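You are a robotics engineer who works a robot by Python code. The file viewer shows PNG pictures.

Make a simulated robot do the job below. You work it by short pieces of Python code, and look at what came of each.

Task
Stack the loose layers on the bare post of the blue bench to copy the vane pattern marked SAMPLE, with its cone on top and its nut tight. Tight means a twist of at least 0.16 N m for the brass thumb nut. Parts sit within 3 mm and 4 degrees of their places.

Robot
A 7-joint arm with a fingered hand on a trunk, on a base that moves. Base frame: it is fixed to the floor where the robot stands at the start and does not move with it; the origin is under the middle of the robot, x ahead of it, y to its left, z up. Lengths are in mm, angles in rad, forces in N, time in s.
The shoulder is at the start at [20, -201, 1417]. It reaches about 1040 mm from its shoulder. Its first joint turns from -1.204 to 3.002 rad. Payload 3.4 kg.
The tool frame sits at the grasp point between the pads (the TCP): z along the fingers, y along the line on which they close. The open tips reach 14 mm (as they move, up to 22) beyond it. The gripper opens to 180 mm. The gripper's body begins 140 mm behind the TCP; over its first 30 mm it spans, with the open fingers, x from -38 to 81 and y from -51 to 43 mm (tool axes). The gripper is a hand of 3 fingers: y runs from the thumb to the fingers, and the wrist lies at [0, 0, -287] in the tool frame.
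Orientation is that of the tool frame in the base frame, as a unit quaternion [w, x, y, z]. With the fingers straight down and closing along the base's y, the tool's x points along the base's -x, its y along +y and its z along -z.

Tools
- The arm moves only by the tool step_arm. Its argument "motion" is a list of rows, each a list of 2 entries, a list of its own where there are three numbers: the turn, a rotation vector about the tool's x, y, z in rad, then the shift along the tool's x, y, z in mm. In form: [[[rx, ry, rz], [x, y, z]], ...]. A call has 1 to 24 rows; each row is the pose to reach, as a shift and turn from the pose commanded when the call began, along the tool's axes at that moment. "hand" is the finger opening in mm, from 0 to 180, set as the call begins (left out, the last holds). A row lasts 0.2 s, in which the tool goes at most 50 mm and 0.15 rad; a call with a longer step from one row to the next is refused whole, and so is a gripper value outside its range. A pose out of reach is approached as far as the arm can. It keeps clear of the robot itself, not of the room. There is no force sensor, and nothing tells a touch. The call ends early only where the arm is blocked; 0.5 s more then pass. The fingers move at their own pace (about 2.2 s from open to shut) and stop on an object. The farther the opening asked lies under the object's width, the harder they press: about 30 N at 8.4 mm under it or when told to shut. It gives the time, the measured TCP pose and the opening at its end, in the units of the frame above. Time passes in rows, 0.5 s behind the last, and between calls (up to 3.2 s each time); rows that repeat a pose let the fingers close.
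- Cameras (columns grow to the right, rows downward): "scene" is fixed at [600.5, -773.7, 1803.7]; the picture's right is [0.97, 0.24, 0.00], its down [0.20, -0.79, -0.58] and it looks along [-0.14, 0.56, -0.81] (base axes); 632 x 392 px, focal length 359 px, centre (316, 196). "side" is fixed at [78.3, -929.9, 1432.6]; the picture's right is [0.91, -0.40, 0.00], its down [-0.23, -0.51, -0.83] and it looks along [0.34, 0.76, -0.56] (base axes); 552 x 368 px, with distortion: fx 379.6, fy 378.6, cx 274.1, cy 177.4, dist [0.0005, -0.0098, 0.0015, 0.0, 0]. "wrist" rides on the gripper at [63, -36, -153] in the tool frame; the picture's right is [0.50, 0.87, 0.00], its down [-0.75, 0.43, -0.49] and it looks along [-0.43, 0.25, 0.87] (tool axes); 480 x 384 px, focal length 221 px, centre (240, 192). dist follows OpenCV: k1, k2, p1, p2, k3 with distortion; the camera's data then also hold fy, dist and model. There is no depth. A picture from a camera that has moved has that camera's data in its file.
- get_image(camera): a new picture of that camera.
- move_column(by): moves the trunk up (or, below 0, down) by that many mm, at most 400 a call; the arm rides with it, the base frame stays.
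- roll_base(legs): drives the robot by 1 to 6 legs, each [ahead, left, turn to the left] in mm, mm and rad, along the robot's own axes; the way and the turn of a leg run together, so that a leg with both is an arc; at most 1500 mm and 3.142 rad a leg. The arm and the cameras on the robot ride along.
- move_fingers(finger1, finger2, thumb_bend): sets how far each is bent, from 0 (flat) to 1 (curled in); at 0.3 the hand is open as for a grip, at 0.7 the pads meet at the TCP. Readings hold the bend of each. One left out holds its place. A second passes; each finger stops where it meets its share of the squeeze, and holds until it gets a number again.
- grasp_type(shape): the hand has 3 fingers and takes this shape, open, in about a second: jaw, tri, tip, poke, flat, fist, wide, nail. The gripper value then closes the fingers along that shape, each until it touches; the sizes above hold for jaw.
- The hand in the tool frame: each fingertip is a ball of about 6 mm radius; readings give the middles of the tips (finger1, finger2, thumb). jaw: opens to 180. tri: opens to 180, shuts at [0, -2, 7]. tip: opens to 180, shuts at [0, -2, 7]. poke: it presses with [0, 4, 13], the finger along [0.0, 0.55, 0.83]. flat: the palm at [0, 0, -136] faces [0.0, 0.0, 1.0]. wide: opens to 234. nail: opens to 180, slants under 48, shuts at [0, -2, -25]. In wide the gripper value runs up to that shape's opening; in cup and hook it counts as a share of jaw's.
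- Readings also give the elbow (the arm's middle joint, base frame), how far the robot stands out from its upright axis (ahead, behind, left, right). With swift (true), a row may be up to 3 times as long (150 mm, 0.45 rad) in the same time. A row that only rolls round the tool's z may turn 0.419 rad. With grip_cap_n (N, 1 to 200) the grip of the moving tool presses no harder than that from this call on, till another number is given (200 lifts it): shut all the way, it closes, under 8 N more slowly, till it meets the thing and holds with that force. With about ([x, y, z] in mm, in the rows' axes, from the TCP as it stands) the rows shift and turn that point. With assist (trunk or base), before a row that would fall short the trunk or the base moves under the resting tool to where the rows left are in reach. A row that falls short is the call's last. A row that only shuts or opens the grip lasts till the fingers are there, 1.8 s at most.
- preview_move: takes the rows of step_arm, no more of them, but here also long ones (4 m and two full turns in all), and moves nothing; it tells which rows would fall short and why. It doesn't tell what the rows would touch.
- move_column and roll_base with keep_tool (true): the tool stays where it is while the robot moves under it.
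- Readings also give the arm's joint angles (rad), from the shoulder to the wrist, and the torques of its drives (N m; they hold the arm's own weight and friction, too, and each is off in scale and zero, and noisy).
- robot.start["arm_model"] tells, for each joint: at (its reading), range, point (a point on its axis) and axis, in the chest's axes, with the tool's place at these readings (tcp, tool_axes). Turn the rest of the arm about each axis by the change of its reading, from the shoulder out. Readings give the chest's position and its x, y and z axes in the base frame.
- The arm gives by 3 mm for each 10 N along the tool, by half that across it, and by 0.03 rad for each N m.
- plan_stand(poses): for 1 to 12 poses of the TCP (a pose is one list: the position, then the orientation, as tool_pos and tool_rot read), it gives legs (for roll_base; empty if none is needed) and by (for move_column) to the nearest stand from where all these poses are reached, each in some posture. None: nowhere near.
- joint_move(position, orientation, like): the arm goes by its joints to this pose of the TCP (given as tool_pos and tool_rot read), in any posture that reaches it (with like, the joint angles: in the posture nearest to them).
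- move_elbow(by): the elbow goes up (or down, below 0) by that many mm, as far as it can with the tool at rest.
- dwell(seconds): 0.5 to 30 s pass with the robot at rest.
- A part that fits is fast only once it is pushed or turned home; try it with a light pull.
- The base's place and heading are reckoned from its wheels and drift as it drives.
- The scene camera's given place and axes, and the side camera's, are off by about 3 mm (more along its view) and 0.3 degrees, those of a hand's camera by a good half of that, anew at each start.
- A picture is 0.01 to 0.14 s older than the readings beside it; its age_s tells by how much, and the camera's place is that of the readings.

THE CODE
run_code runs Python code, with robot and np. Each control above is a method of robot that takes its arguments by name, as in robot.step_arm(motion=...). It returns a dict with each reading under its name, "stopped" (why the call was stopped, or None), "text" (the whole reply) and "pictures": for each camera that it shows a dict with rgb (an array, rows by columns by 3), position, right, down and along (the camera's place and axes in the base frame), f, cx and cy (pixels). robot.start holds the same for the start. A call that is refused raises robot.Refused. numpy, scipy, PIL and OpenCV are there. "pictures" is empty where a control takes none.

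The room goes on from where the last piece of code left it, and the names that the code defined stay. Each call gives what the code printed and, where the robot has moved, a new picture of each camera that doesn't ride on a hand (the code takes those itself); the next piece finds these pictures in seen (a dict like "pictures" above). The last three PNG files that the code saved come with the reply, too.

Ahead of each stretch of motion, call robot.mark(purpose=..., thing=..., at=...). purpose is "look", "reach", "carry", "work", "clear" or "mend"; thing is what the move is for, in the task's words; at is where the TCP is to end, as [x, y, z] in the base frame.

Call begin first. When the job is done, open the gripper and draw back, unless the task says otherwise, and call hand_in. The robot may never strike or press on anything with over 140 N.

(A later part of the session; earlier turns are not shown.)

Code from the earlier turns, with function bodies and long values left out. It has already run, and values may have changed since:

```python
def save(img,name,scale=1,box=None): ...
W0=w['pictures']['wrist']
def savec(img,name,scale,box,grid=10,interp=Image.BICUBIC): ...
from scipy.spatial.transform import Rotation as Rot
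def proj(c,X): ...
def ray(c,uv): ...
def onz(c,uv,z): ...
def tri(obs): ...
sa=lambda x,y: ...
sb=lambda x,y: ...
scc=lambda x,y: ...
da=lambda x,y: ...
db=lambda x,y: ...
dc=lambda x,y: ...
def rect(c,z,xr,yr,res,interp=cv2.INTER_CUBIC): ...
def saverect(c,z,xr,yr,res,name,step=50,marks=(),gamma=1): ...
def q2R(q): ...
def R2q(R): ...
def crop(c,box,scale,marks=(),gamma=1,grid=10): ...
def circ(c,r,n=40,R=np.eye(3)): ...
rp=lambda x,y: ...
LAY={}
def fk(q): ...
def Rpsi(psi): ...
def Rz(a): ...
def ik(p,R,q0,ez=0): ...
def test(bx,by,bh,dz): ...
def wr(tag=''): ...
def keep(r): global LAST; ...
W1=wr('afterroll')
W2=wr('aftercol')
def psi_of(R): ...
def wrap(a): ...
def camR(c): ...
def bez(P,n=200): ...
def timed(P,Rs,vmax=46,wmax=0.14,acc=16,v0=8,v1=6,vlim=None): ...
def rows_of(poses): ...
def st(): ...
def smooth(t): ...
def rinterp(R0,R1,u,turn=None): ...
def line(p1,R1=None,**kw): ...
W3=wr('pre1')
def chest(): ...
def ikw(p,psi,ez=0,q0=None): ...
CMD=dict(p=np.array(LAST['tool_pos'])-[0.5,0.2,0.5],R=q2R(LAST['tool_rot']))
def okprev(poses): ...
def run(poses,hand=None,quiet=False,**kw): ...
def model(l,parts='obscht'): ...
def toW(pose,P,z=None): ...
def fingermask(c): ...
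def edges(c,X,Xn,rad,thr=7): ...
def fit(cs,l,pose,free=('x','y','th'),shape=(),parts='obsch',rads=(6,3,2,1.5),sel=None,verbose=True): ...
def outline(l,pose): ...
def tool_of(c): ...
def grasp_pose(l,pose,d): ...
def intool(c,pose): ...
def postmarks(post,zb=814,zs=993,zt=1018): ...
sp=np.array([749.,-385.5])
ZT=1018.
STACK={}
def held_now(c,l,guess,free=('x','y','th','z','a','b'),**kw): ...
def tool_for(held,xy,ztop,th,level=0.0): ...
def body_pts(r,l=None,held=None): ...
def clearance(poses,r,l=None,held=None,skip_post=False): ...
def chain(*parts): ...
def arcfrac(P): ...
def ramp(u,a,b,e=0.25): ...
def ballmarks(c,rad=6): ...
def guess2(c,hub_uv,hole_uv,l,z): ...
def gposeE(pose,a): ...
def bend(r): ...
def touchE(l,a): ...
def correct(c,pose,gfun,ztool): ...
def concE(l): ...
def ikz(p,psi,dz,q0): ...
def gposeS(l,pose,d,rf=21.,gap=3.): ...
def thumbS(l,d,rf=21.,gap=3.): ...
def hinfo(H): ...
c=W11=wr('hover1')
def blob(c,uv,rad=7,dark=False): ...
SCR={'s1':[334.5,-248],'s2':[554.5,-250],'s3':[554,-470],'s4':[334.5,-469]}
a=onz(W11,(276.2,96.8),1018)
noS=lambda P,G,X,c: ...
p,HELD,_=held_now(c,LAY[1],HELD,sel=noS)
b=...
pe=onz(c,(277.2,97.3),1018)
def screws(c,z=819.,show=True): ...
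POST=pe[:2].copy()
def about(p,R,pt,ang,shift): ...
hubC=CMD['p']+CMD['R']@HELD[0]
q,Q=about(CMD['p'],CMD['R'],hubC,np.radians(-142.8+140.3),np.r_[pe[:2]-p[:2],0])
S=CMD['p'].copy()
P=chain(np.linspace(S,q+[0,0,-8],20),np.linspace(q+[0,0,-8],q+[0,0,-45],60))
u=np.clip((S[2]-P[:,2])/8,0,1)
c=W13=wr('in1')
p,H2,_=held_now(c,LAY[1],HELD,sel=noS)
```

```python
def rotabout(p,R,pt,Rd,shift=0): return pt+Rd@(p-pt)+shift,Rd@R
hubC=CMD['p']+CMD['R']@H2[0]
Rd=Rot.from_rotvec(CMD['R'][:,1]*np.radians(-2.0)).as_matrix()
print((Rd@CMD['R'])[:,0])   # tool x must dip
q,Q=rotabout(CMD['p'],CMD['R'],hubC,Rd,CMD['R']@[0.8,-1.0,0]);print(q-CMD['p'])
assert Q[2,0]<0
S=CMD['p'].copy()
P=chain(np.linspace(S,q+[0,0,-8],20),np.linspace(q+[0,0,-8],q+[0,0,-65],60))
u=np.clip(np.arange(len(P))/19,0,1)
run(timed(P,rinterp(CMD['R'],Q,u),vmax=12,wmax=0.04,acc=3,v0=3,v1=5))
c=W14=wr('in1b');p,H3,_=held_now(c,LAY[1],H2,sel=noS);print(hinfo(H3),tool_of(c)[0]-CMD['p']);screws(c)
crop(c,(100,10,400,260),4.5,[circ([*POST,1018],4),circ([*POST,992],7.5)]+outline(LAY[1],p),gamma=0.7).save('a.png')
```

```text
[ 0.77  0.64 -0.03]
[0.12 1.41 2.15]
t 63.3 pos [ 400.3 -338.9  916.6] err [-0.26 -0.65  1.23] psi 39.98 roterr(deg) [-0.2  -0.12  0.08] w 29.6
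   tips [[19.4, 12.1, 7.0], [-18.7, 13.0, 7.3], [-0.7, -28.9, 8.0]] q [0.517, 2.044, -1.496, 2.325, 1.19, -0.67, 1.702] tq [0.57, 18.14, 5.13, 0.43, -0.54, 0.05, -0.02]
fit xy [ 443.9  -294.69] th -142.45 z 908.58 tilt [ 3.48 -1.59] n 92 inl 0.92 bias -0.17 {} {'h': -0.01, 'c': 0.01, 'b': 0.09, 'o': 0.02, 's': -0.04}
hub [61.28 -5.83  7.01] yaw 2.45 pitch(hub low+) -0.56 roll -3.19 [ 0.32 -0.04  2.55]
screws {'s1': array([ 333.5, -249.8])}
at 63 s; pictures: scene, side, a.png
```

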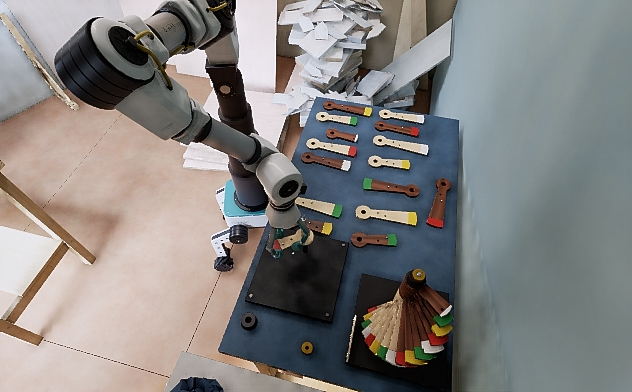

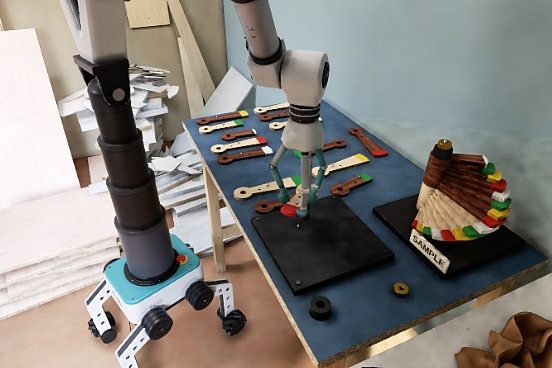

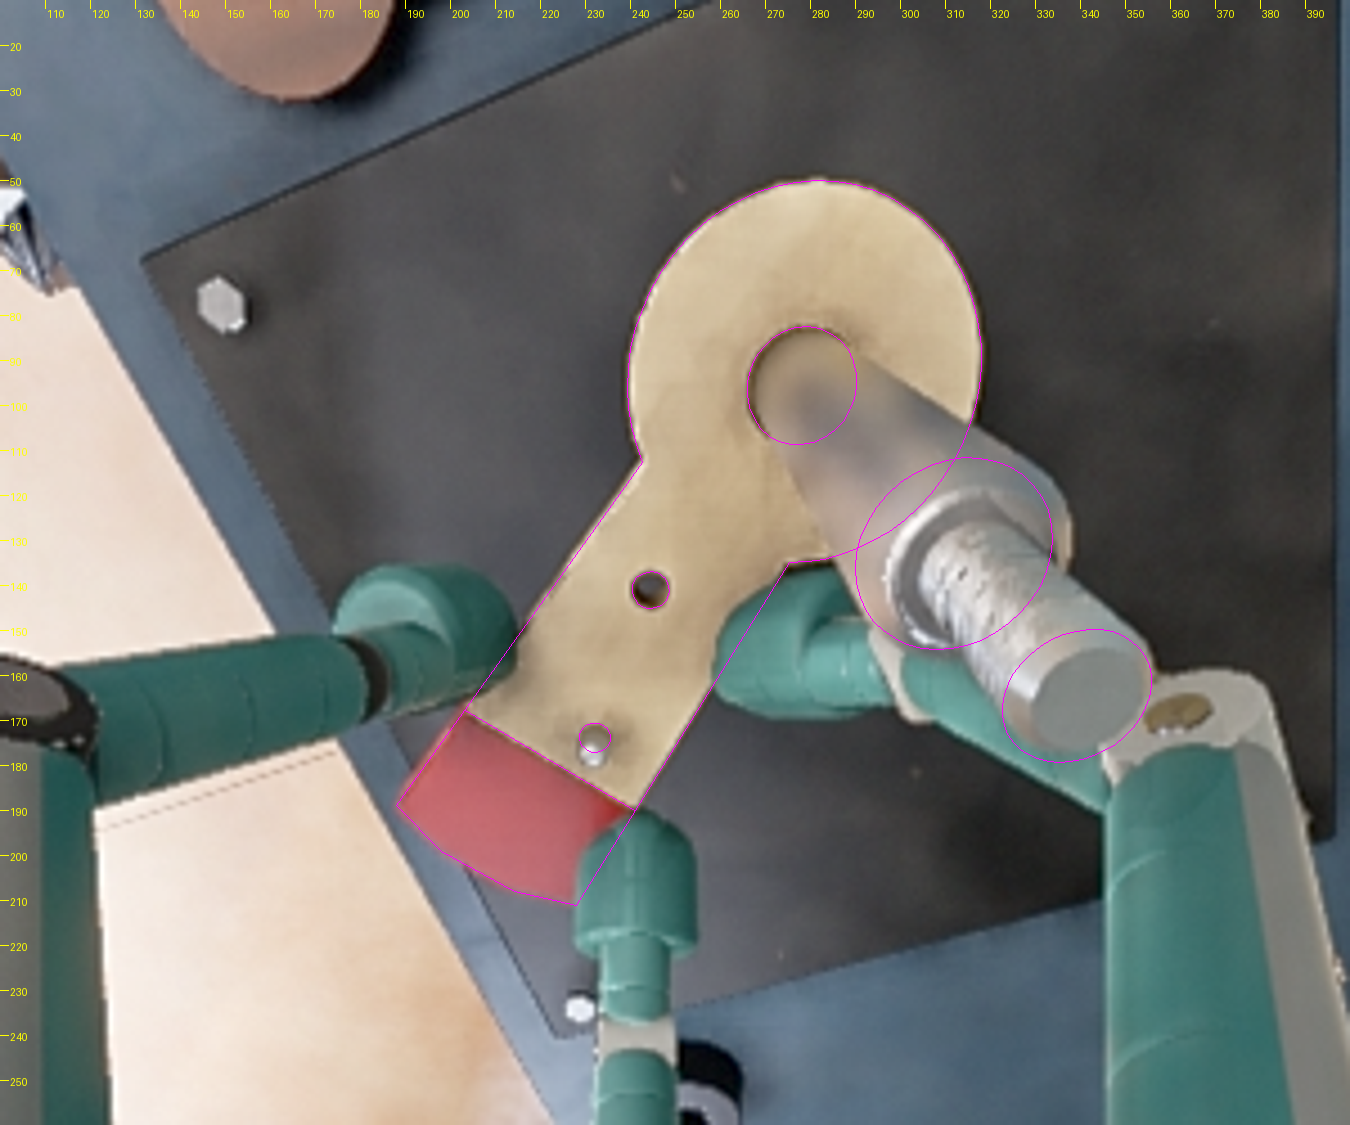

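```python
CMD['p']=CMD['p']+[0,0,1.6]
hubC=CMD['p']+CMD['R']@H3[0]
Rd=Rpsi(psi_of(CMD['R'])-np.radians(0.3))@CMD['R'].T
q,Q=rotabout(CMD['p'],CMD['R'],hubC,Rd,CMD['R']@[0,-0.2,0]);print(q-CMD['p'])
S=CMD['p'].copy();dz=836-p[3]
P=chain(np.linspace(S,q+[0,0,-20],20),np.linspace(q+[0,0,-20],q+[0,0,dz],60))
u=np.clip(np.arange(len(P))/19,0,1)
run(timed(P,rinterp(CMD['R'],Q,u),vmax=14,wmax=0.04,acc=4,v0=5,v1=3))
c=W15=wr('abovepin1');p,H4,_=held_now(c,LAY[1],H3,sel=noS);print(hinfo(H4),tool_of(c)[0]-CMD['p']);screws(c)
save(c['rgb'],'a.png',3)
hole=toW(p,38*np.array([[np.cos(-0.06),np.sin(-0.06)]]))[0]
crop(c,(232,128,258,154),40,[circ(hole,3.05),circ(hole-[0,0,10],3.05),circ([*hole[:2],821.5],2.)],gamma=0.6).save('b.png')
crop(seen['side'],(270,185,330,240),20).save('c.png')
```

```text
[-0.57  0.2  -2.13]
t 65.2 pos [ 399.3 -338.1  843.9] err [-0.69 -0.05  1.65] psi 39.77 roterr(deg) [-0.25  0.03  0.16] w 30.3
   tips [[19.4, 12.1, 7.0], [-18.7, 13.0, 7.3], [-0.7, -28.9, 8.0]] q [0.524, 1.89, -1.662, 2.196, 0.96, -0.541, 1.857] tq [0.95, 17.68, 3.78, 0.63, -0.39, -0.1, 0.01]
fit xy [ 443.97 -295.38] th -143.05 z 838.68 tilt [2.23 1.82] n 89 inl 0.96 bias -0.27 {} {'h': -0.09, 'c': -0.01, 'b': 0.17, 'o': -0.03, 's': -0.01}
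hub [61.25 -5.29  5.47] yaw 2.71 pitch(hub low+) -1.94 roll -2.15 [ 0.22 -0.51  2.04]
screws {'s1': array([ 333.72, -249.82])}
at 65 s; pictures: scene, side, a.png, b.png, c.png
```

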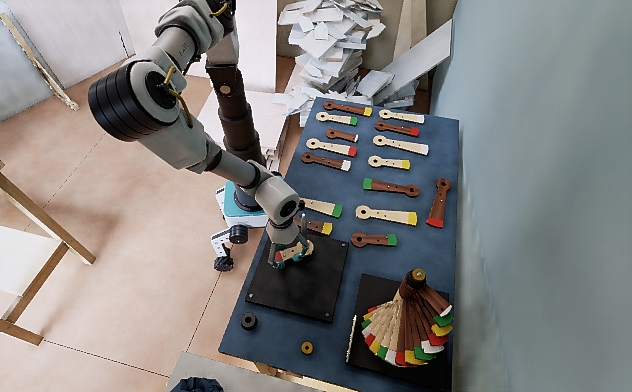

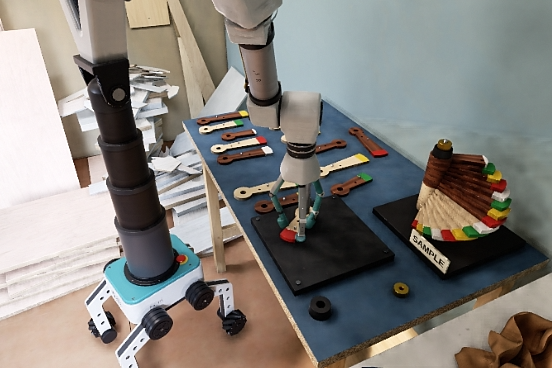

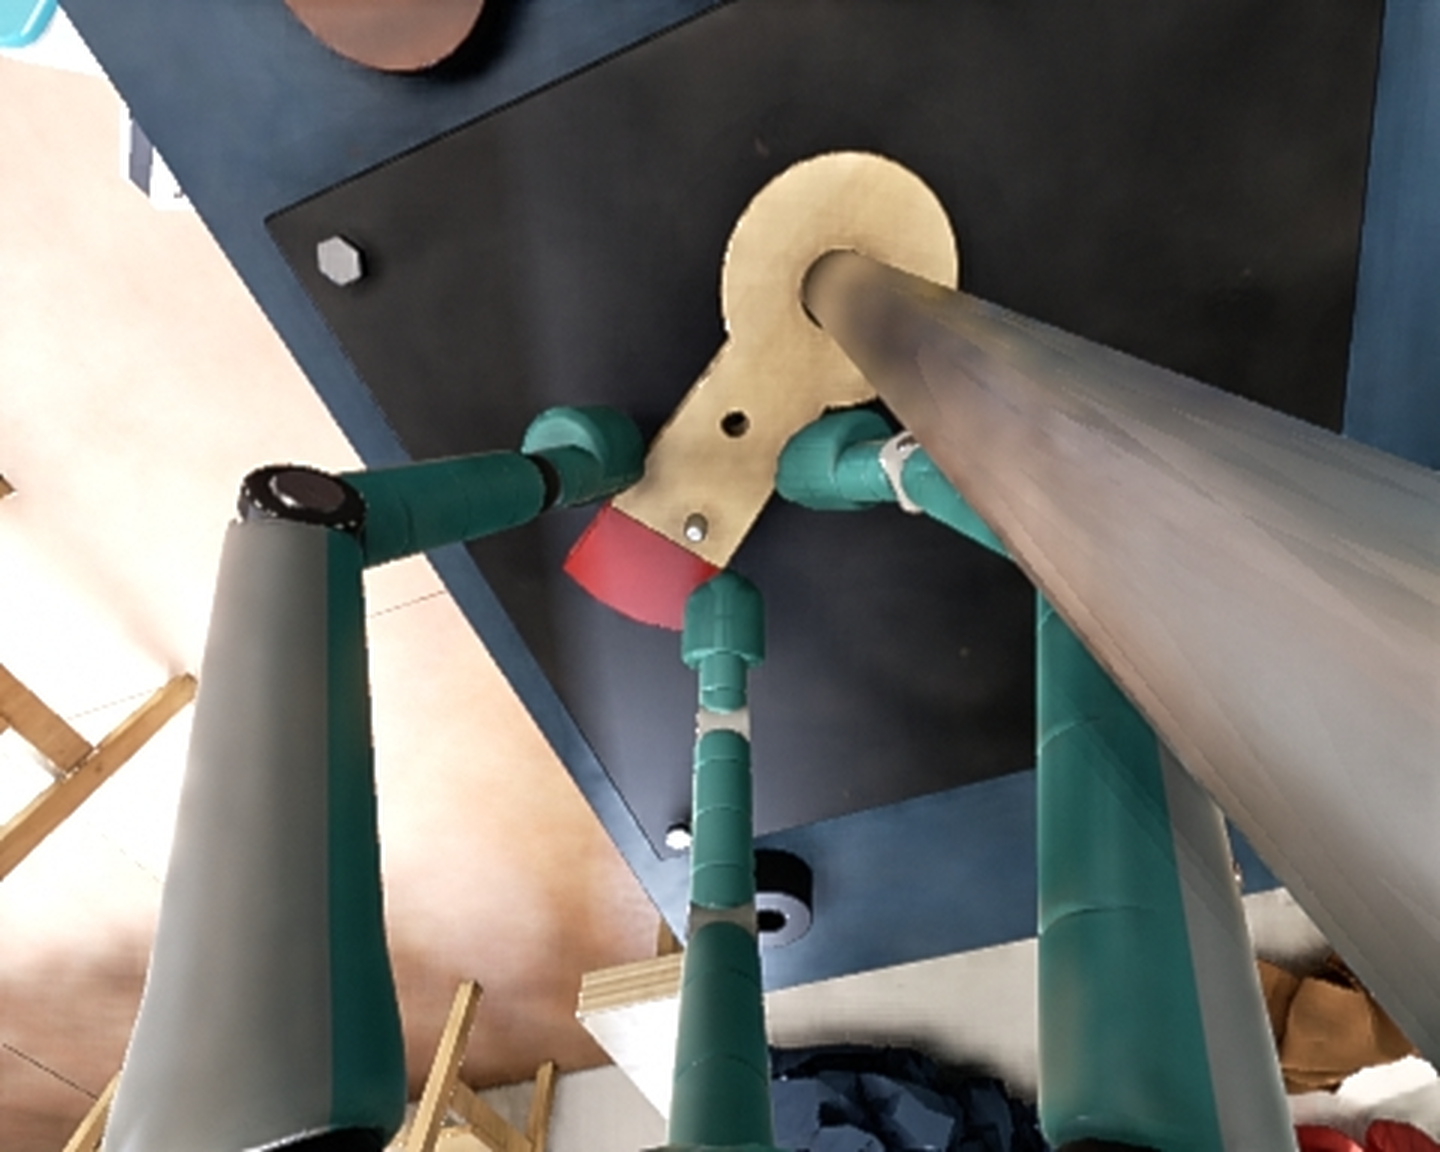

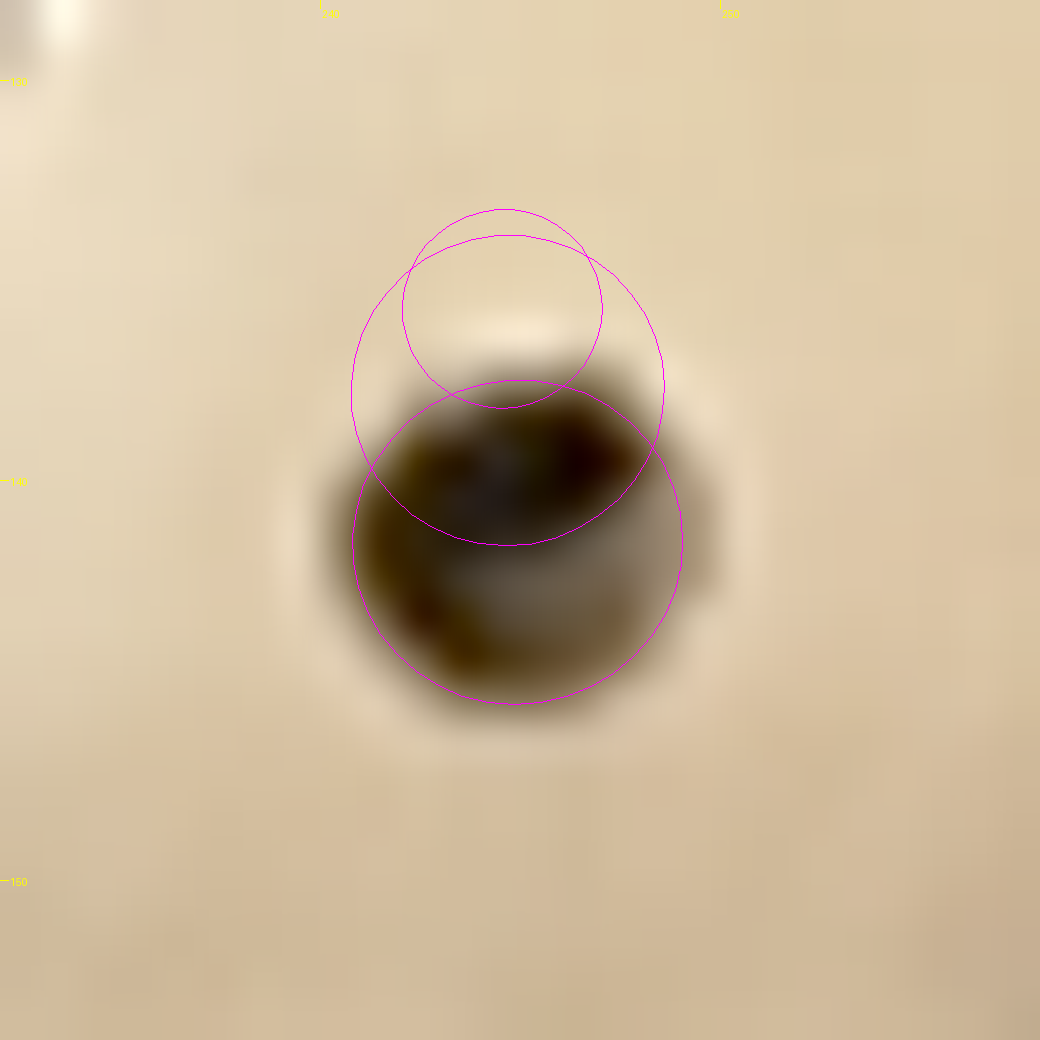

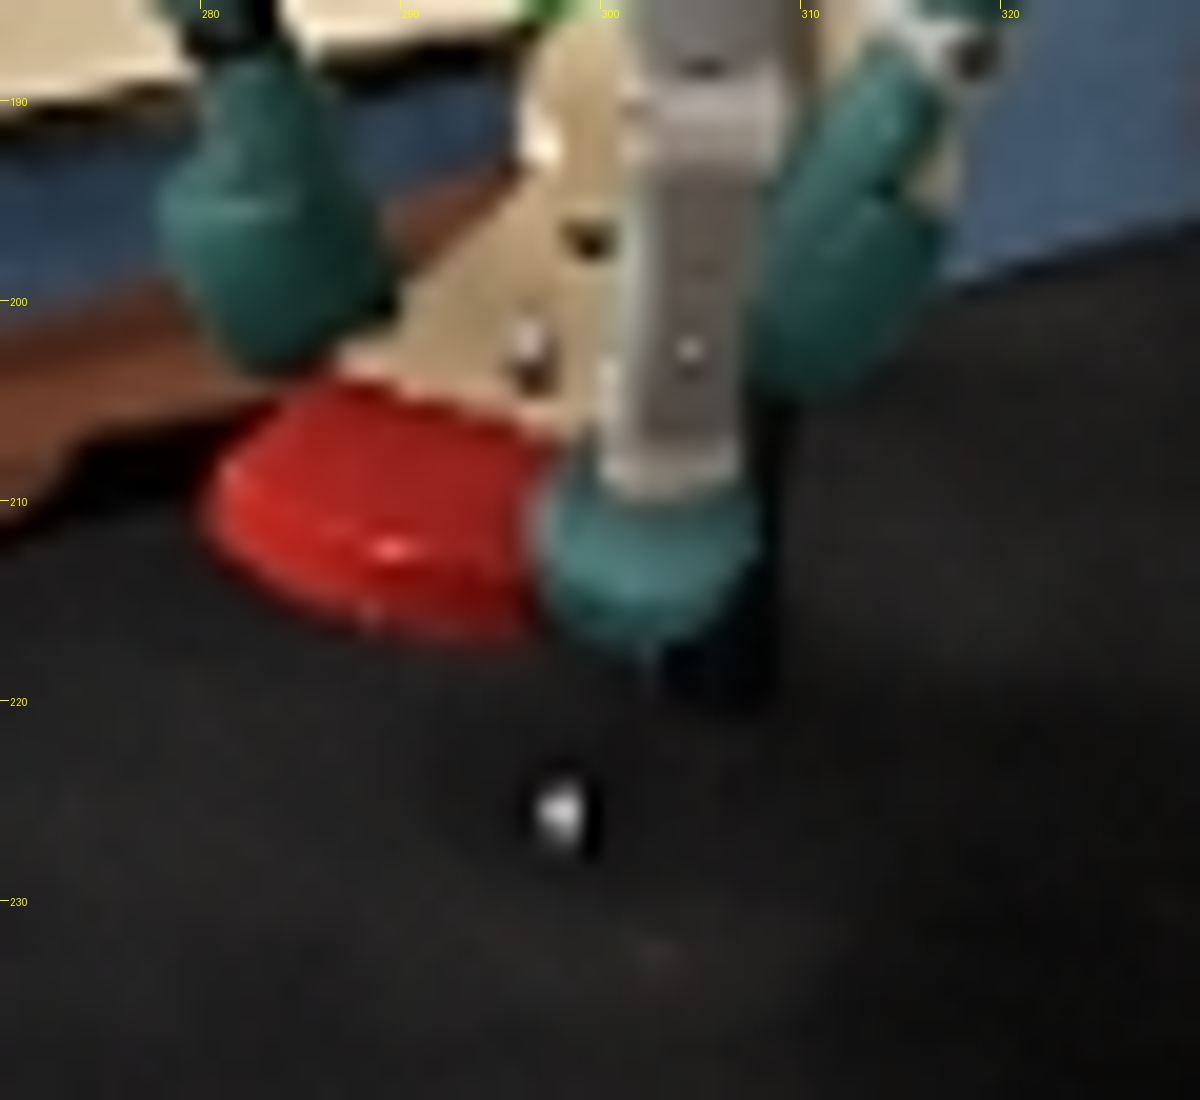

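```python
run(line(CMD['p']+[0,0,-12],vmax=4,acc=2,v0=3,v1=2))
c=W16=wr('seat1');p,H5,_=held_now(c,LAY[1],H4,sel=noS);print(hinfo(H5),tool_of(c)[0]-CMD['p']);screws(c)
hole=toW(p,38*np.array([[np.cos(-0.06),np.sin(-0.06)]]))[0]
crop(c,(232,128,258,154),30,[circ(hole,3.05),circ(hole-[0,0,10],3.05),circ([*hole[:2],821.5],2.)],gamma=0.6).save('b.png')
crop(c,(90,30,350,240),5,outline(LAY[1],p)).save('a.png')
sd=robot.get_image(camera='side')['pictures']['side']
crop(sd,(270,195,330,250),18,gamma=0.7).save('c.png')
```

```text
t 66.7 pos [ 400.4 -336.4  832.5] err [0.41 1.65 2.25] psi 39.77 roterr(deg) [-0.11 -0.04  0.16] w 30.7
   tips [[18.7, 13.6, 8.0], [-20.2, 13.0, 7.8], [0.1, -28.3, 7.2]] q [0.522, 1.862, -1.674, 2.173, 0.937, -0.532, 1.874] tq [-0.51, 15.73, 3.62, 0.3, -0.14, 0.1, 0.0]
fit xy [ 444.64 -295.25] th -143.59 z 828.26 tilt [3.25 0.37] n 88 inl 0.93 bias -0.25 {} {'h': 0.04, 'c': 0.07, 'b': 0.06, 'o': 0.0, 's': -0.09}
hub [60.77 -3.25  5.7 ] yaw 3.41 pitch(hub low+) -0.51 roll -3.15 [0.07 1.4  3.85]
screws {'s1': array([ 333.02, -249.37])}
at 67 s; pictures: scene, side, b.png, a.png, c.png
```

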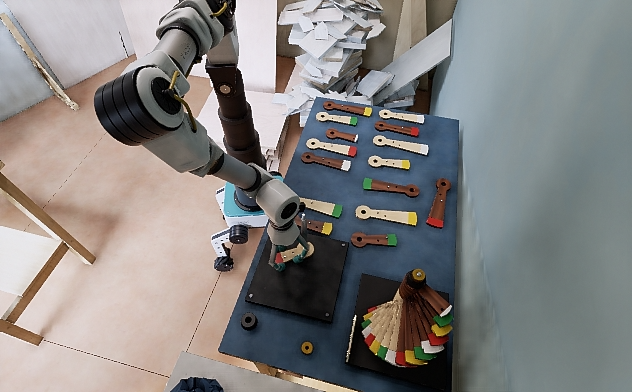

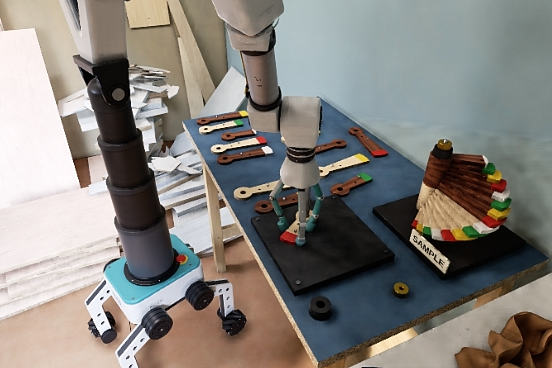

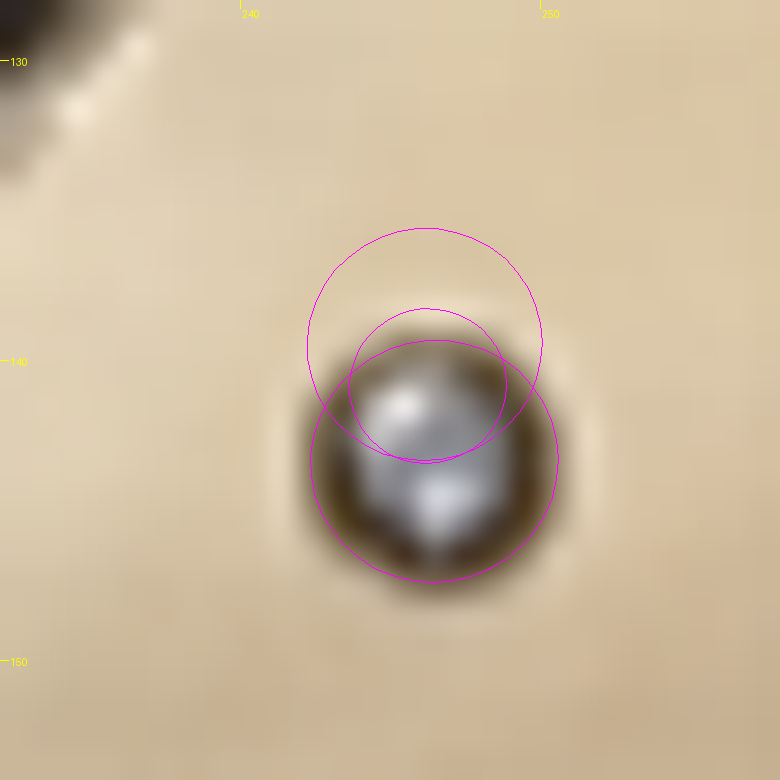

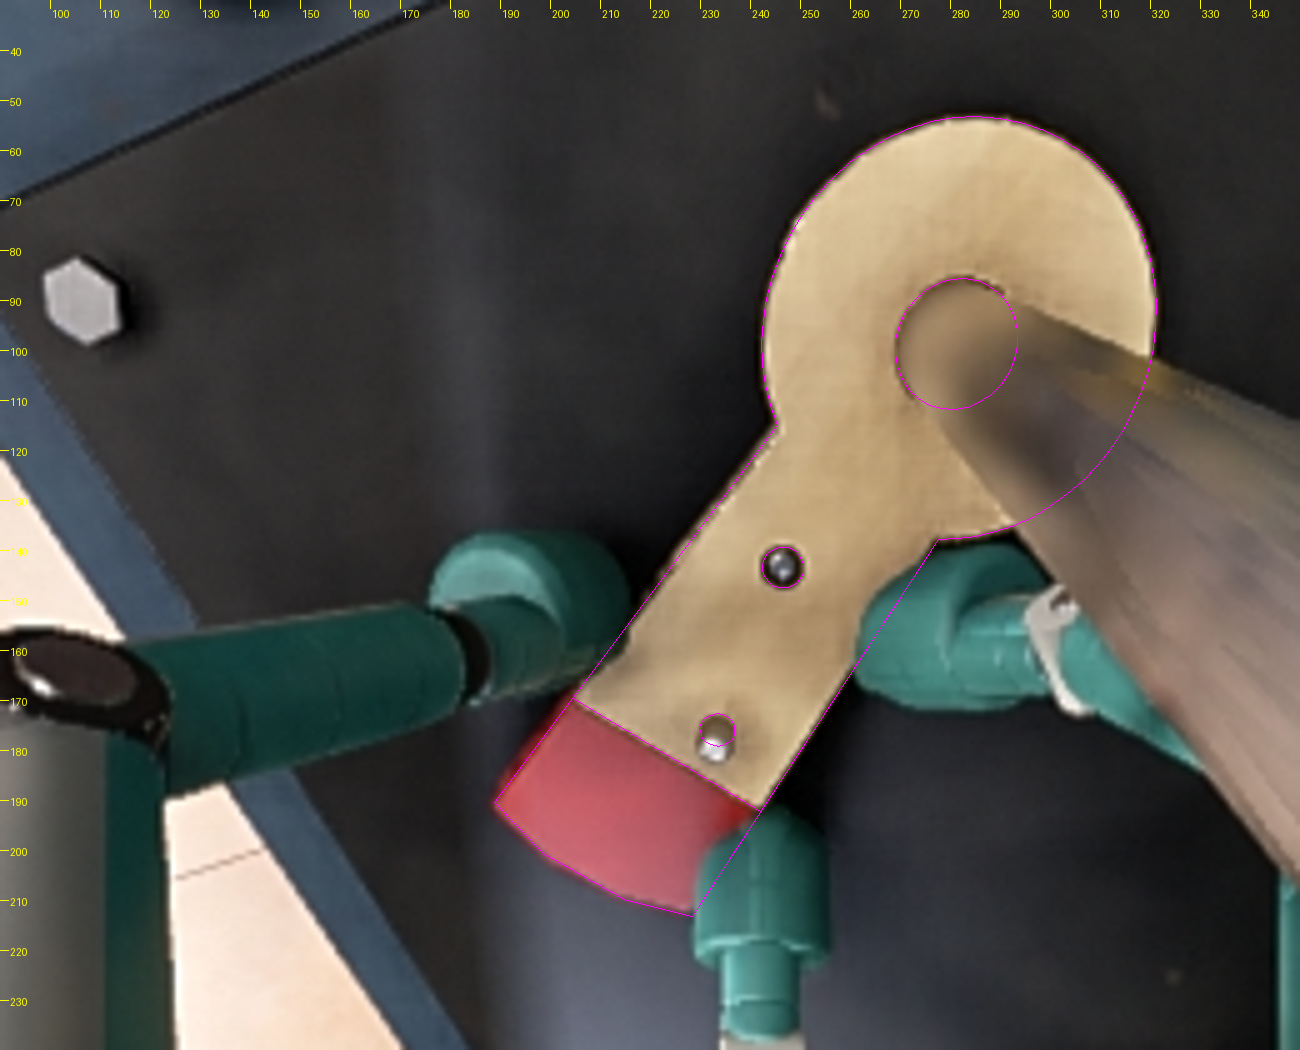

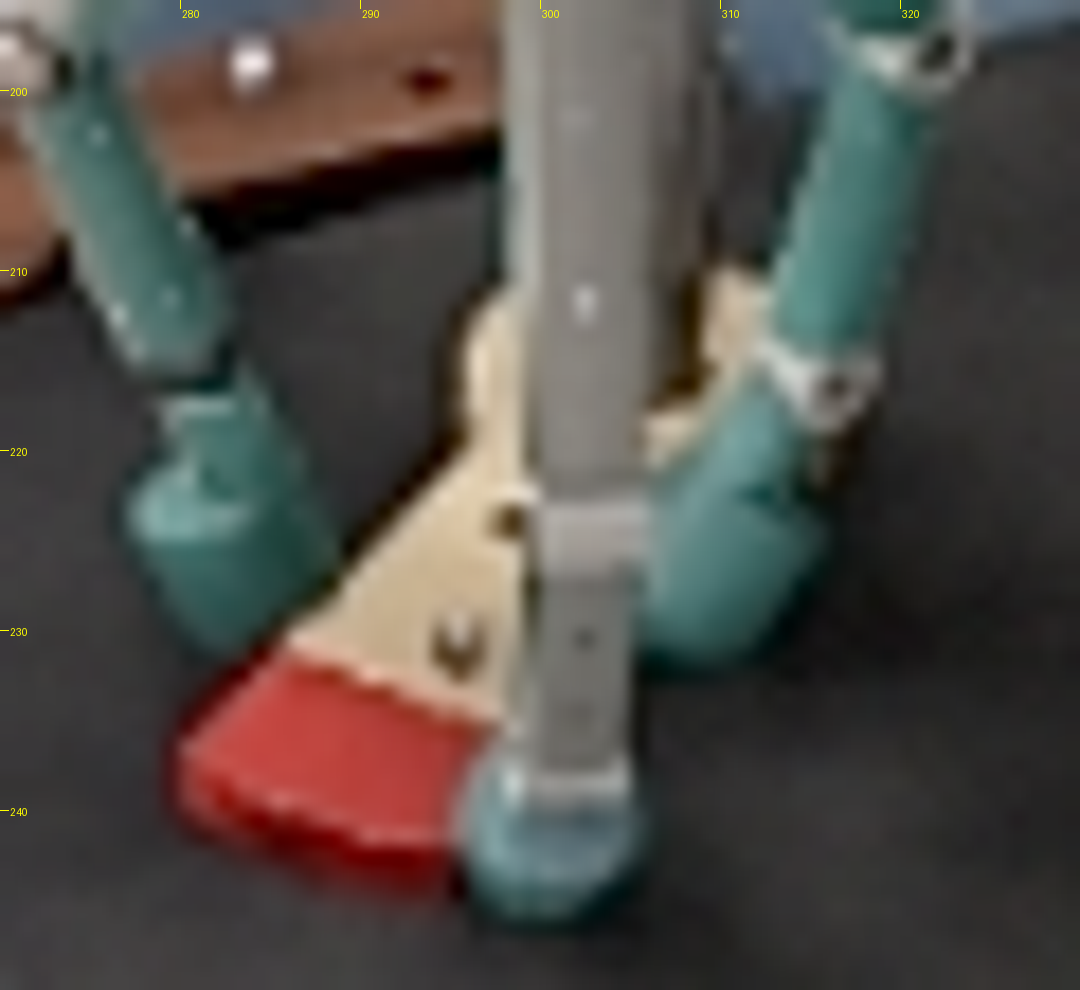

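```python
ZP=817.5
DG={1:61,2:66,3:66,4:70,5:70,6:72,7:76,8:74,9:72,10:72,11:72,12:72,13:68,14:66,15:62,16:61}
RF={k:28. for k in range(1,17)};RF[15]=24.;RF[16]=22.
NAME={1:'short light layer, red tip',2:'short light layer, yellow tip',3:'short light layer, green tip',4:'short light layer, white tip',5:'long light layer, red tip',6:'long light layer, yellow tip',7:'long light layer, green tip',8:'long light layer, white tip',9:'long dark layer, red tip',10:'long dark layer, yellow tip',11:'long dark layer, green tip',12:'long dark layer, white tip',13:'short dark layer, red tip',14:'short dark layer, yellow tip',15:'short dark layer, green tip',16:'short dark layer, white tip'}
for k in range(2,17): LAY[k]['L']-=1.5;LAY[k]['w0']=12.1;LAY[k]['k']=0.076
def nm(k): return 'layer %d (%s)'%(k,NAME[k])
def release(k,Hg):
    robot.mark(purpose='clear',thing=nm(k),at=[float(x) for x in CMD['p']])
    if k<16: rf=RF[k+1]+1;rt=max(thumbS(LAY[k+1],DG[k+1],RF[k+1])[0]+2.5,-LAST['fingertips'][2][1]+12)
    else: rf=34;rt=44
    keep(robot.move_fingers(finger1=bend(rf),finger2=bend(rf),thumb_bend=bend(rt)));st()
    c=wr('rel%d'%k);h=Hg[0].copy();t,R=tool_of(c);hw=t+R@h;Rl=R@Hg[1]
    p,_=fit(c,LAY[k],[hw[0],hw[1],np.arctan2(Rl[1,0],Rl[0,0]),hw[2],0,0],('x','y','th','z'),sel=noS)
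    fit(c,LAY[k],p,('x','y','th','z','a','b'),sel=noS)
    STACK[k]=p;H=intool(c,p);print(hinfo(H))
    for f in LAST['fingertips']: print('  tip in layer',H[1].T@(np.array(f)-H[0]))
    return c,p,H
c,p,H=release(1,H5)
crop(c,(150,30,350,240),6,outline(LAY[1],p)).save('a.png')
```

```text
t 68.1 pos [ 400.4 -337.3  833.2] err [0.41 0.75 2.95] psi 39.62 roterr(deg) [-0.5  -0.3   0.02] w 41.2
   tips [[20.2, 13.3, 6.9], [-20.8, 14.5, 7.0], [-0.1, -39.2, 7.1]] q [0.525, 1.862, -1.681, 2.173, 0.923, -0.532, 1.888] tq [-0.34, 14.8, 3.02, 1.55, 0.12, 0.29, -0.05]
fit xy [ 444.01 -294.56] th -143.59 z 827.07 tilt [0. 0.] n 90 inl 0.84 bias -0.21 {} {'h': 0.05, 'c': 0.16, 'b': 0.41, 'o': -0.03, 's': -0.08}
fit xy [ 443.89 -294.56] th -143.58 z 827.41 tilt [3.11 0.6 ] n 89 inl 0.90 bias -0.28 {} {'h': 0.01, 'c': 0.01, 'b': 0.18, 'o': 0.01, 's': -0.06}
hub [61.32 -4.92  5.49] yaw 3.33 pitch(hub low+) -0.20 roll 0.46
  tip in layer [40.   20.58 -1.11]
  tip in layer [80.86 24.16 -1.04]
  tip in layer [ 63.31 -30.65  -1.64]
at 68 s; pictures: scene, side, a.png
```

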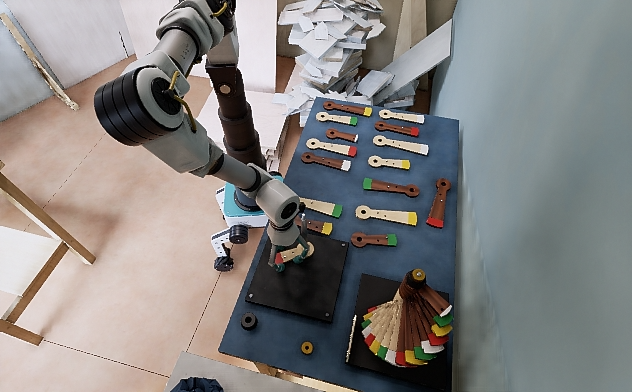

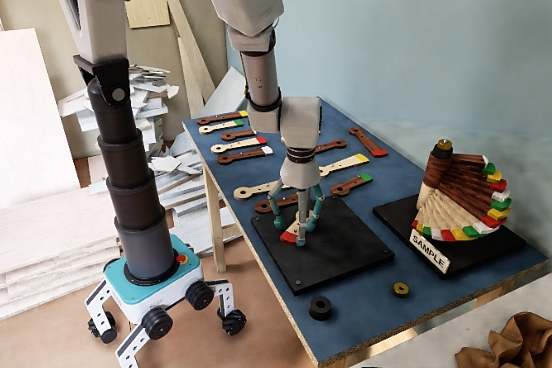

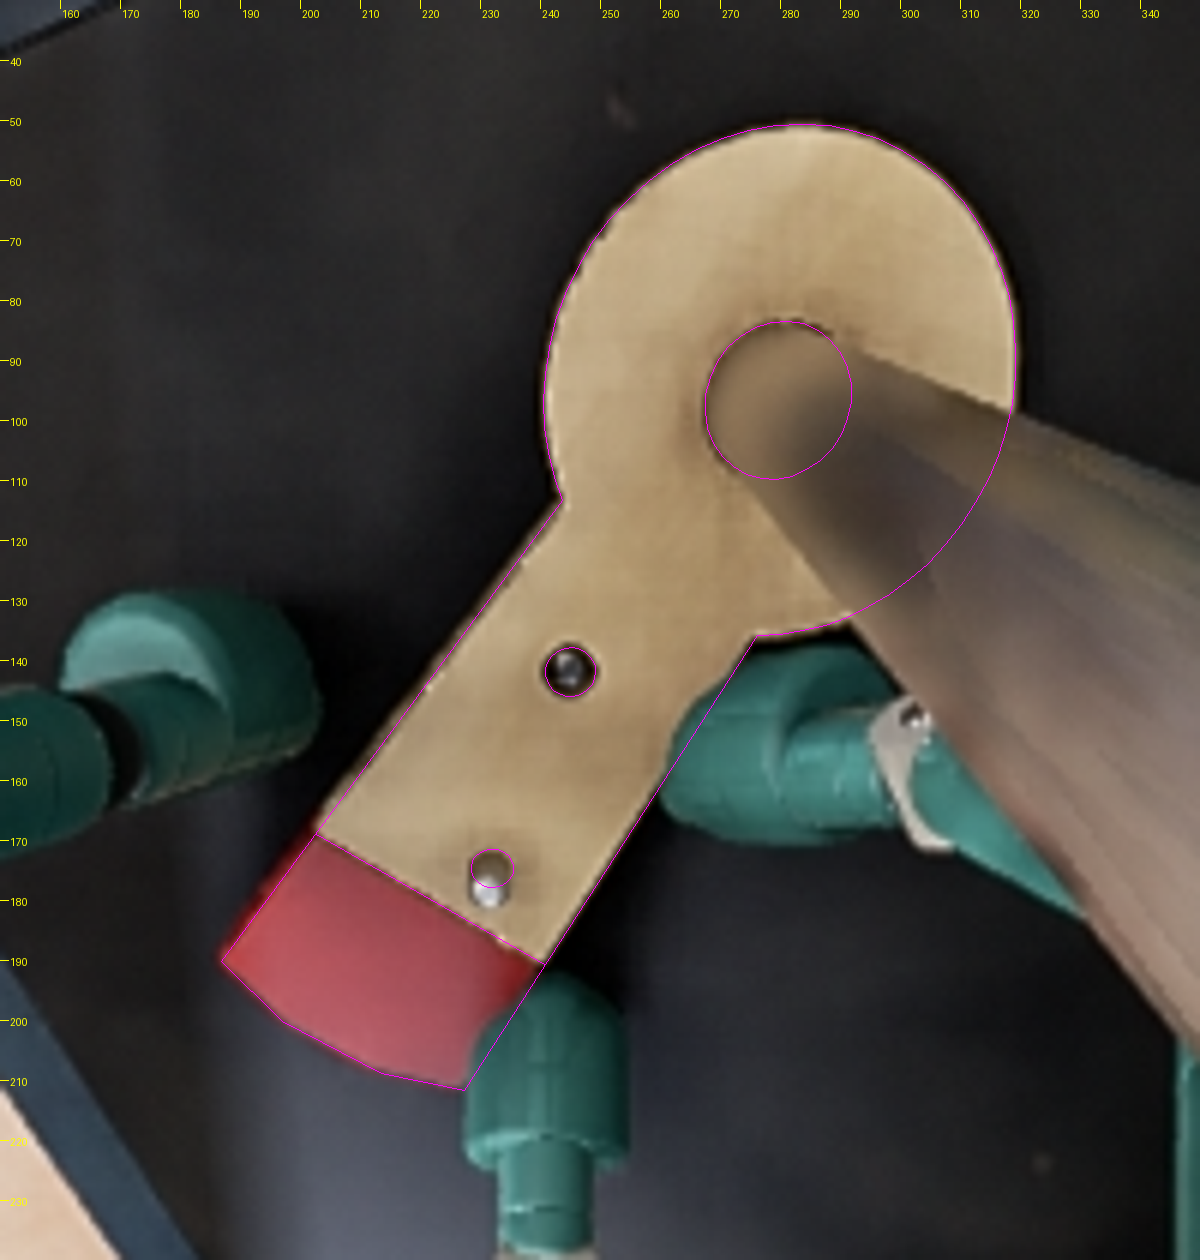

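```python
def obstacles():
    C=[[*POST,8,ZT+3,0],[*sp,28,1024,1],[632,-520,50,852,1]]
    for k in range(1,17):
        a=np.radians(-143+7*(k-1));u=np.array([np.cos(a),np.sin(a)])
        for x in np.arange(LAY[k]['L']-18,20,-36):
            C.append([*(sp+x*u),27,818+10*k,1])
            if k in STACK: C.append([*(POST+x*u),25,ZP+10*k+7,2])
    if STACK: C.append([*POST,26,ZP+10*len(STACK),2])
    C.append([445,-360,175,ZP+3,2])
    return np.array(C)
def clear_vec(P,Rs,B,C):
    flat=B[:,3]<0;rad=abs(B[:,3]);vr=np.where(flat,6,rad)
    X=P[:,None]+np.einsum('nij,bj->nbi',Rs,B[:,:3])
    dh=np.hypot(X[...,0,None]-C[:,0],X[...,1,None]-C[:,1])-C[:,2]-rad[None,:,None];dv=(X[...,2]-vr)[...,None]-C[:,3]
    d=np.where((dh>0)&(dv>0),np.hypot(dh,dv),np.maximum(dh,dv)).min(1)
    return d.min(1),(X[...,2]-vr).min(1)
def shoulder():
    C,CA=chest();return C+CA@[18.7,-192,1.8]
from scipy.optimize import minimize
def plan(S,R0,E,R1,turn,B,c0,c1,x0,ur=(0.05,0.95),want=22,floor=826):
    """Bezier S, S+c0, A, B, E+c1, E; A and B are optimised for length and clearance"""
    C=obstacles();sh=shoulder()
    def mk(v,n):
        P=bez([S,S+c0,v[:3],v[3:],E+c1,E],n);return P,np.array(rinterp(R0,R1,ramp(arcfrac(P),*ur,0.15),turn))
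    def rots(u):
        return np.array([Rz(turn*x)@R0 for x in u])
    def cost(v,show=False):
        P=bez([S,S+c0,v[:3],v[3:],E+c1,E],36);u=arcfrac(P);Rs=rots(ramp(u,*ur,0.15))
        d,zl=clear_vec(P,Rs,B,C);ds=np.linalg.norm(P-S,axis=1);de=np.linalg.norm(P-E,axis=1)
        need=np.minimum(want,np.minimum(d[0]+0.25*ds,d[-1]+0.25*de))
        D=np.linalg.norm(P+[0,0,287]-sh,axis=1);Dm=358+34*np.clip((P[:,2]-850)/150,0,1);Dm=np.minimum(Dm,np.minimum(D[0]+0.15*ds,D[-1]+0.15*de))
        fl=np.minimum(floor+14,np.minimum(zl[0]+0.3*ds,zl[-1]+0.3*de))
        L=np.linalg.norm(np.diff(P,axis=0),axis=1).sum();cur=np.linalg.norm(np.diff(P,2,axis=0),axis=1)
        pen=(np.clip(need-d,0,None)**2).sum()+(np.clip(Dm-D,0,None)**2).sum()+(np.clip(D-722,0,None)**2).sum()+(np.clip(fl-zl,0,None)**2).sum()
        if show: print('len %.0f pen %.1f minclear %.1f zmax %.0f'%(L,pen,d[(ds>40)&(de>40)].min(),P[:,2].max()))
        return L+3*pen+1.0*(cur**2).sum()
    r=min((minimize(cost,np.array(x,float).ravel(),method='L-BFGS-B',options=dict(eps=0.3,maxiter=60)) for x in x0),key=lambda r:r.fun)
    cost(r.x,True);return mk(r.x,240)
def tableguess(k):
    l=LAY[k];return l.get('pose',np.array([l['h'][0]-1.8,l['h'][1],l['th'],809.3,0,0]))
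def travel(k,lift=22,shift=3.0):
    """from the stack to above layer k"""
    g,gR=gposeS(LAY[k],tableguess(k),DG[k],RF[k]);g[2]=845
    S0_=CMD['p'].copy();R0=CMD['R'];S1=S0_+R0[:,1]*shift+[0,0,3];S=S1+[0,0,lift-3]
    turn=(psi_of(gR)-psi_of(R0)+np.radians(150))%(2*np.pi)-np.radians(150)
    B=body_pts(34);B[12:18,1]-=10
    P,Rs=plan(S,R0,g,gR,turn,B,np.array([0,0,50.])-R0[:,0]*15,np.array([0,0,60.]),[[[560,-480,max(S[2]+40,900)],[640,-150,max(S[2]+20,920)]],[[500,-380,1150],[600,-100,1050]]],ur=(0.03,0.97))
    P0=chain(np.linspace(S0_,S1,8),np.linspace(S1,S,15))
    PP=chain(P0,P);RR=np.r_[[R0]*(len(P0)-1),Rs]
    vl=np.r_[np.full(8,4.5),np.full(len(PP)-8,46.)]
    return timed(PP,RR,v0=4,v1=7,acc=16,vlim=vl)
import time;t0=time.time()
poses=travel(2);print(time.time()-t0,len(poses),okprev(poses))
for (q,Q) in poses: print(q,np.degrees(psi_of(Q)).round())
for cc,nme,box in((W1,'a.png',(25,25,185,185)),(W11,'b.png',(380,50,480,215))):
    mk=[]
    for k in range(1,17):
        o=outline(LAY[k],[747.5,-387.5,np.radians(-143+7*(k-1)),ZP+10*k,0,0]);mk+=[o[3],o[0][49:53]]
    crop(cc,box,8,mk).save(nme)
```

```text
len 689 pen 115.8 minclear 15.1 zmax 988
1.6062736511230469 25 True
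[ 401.9  -340.36  833.44] 40.0
[ 401.9  -340.36  845.97] 40.0
[ 402.07 -346.31  872.96] 40.0
[ 414.29 -351.53  912.63] 42.0
[ 432.9  -337.68  946.06] 50.0
[ 446.89 -317.75  963.02] 57.0
[ 459.72 -294.43  974.18] 65.0
[ 471.8  -269.21  981.46] 73.0
[ 483.3  -243.07  985.85] 81.0
[ 494.39 -216.46  988.01] 89.0
[ 505.22 -189.66  988.36] 97.0
[ 515.89 -162.82  987.19] 105.0
[ 526.48 -136.04  984.68] 112.0
[ 537.09 -109.41  980.96] 120.0
[547.76 -82.98 976.1 ] 128.0
[558.55 -56.83 970.16] 136.0
[569.52 -31.02 963.14] 144.0
[580.71  -5.64 955.02] 152.0
[592.18  19.23 945.76] 160.0
[603.96  43.45 935.25] 168.0
[616.08  66.82 923.32] 175.0
[630.62  92.56 907.3 ] -177.0
[649.59 121.74 881.96] -171.0
[661.28 136.53 858.91] -170.0
[663.93 139.3  845.  ] -170.0
at 68 s; pictures: scene, side, a.png, b.png
```

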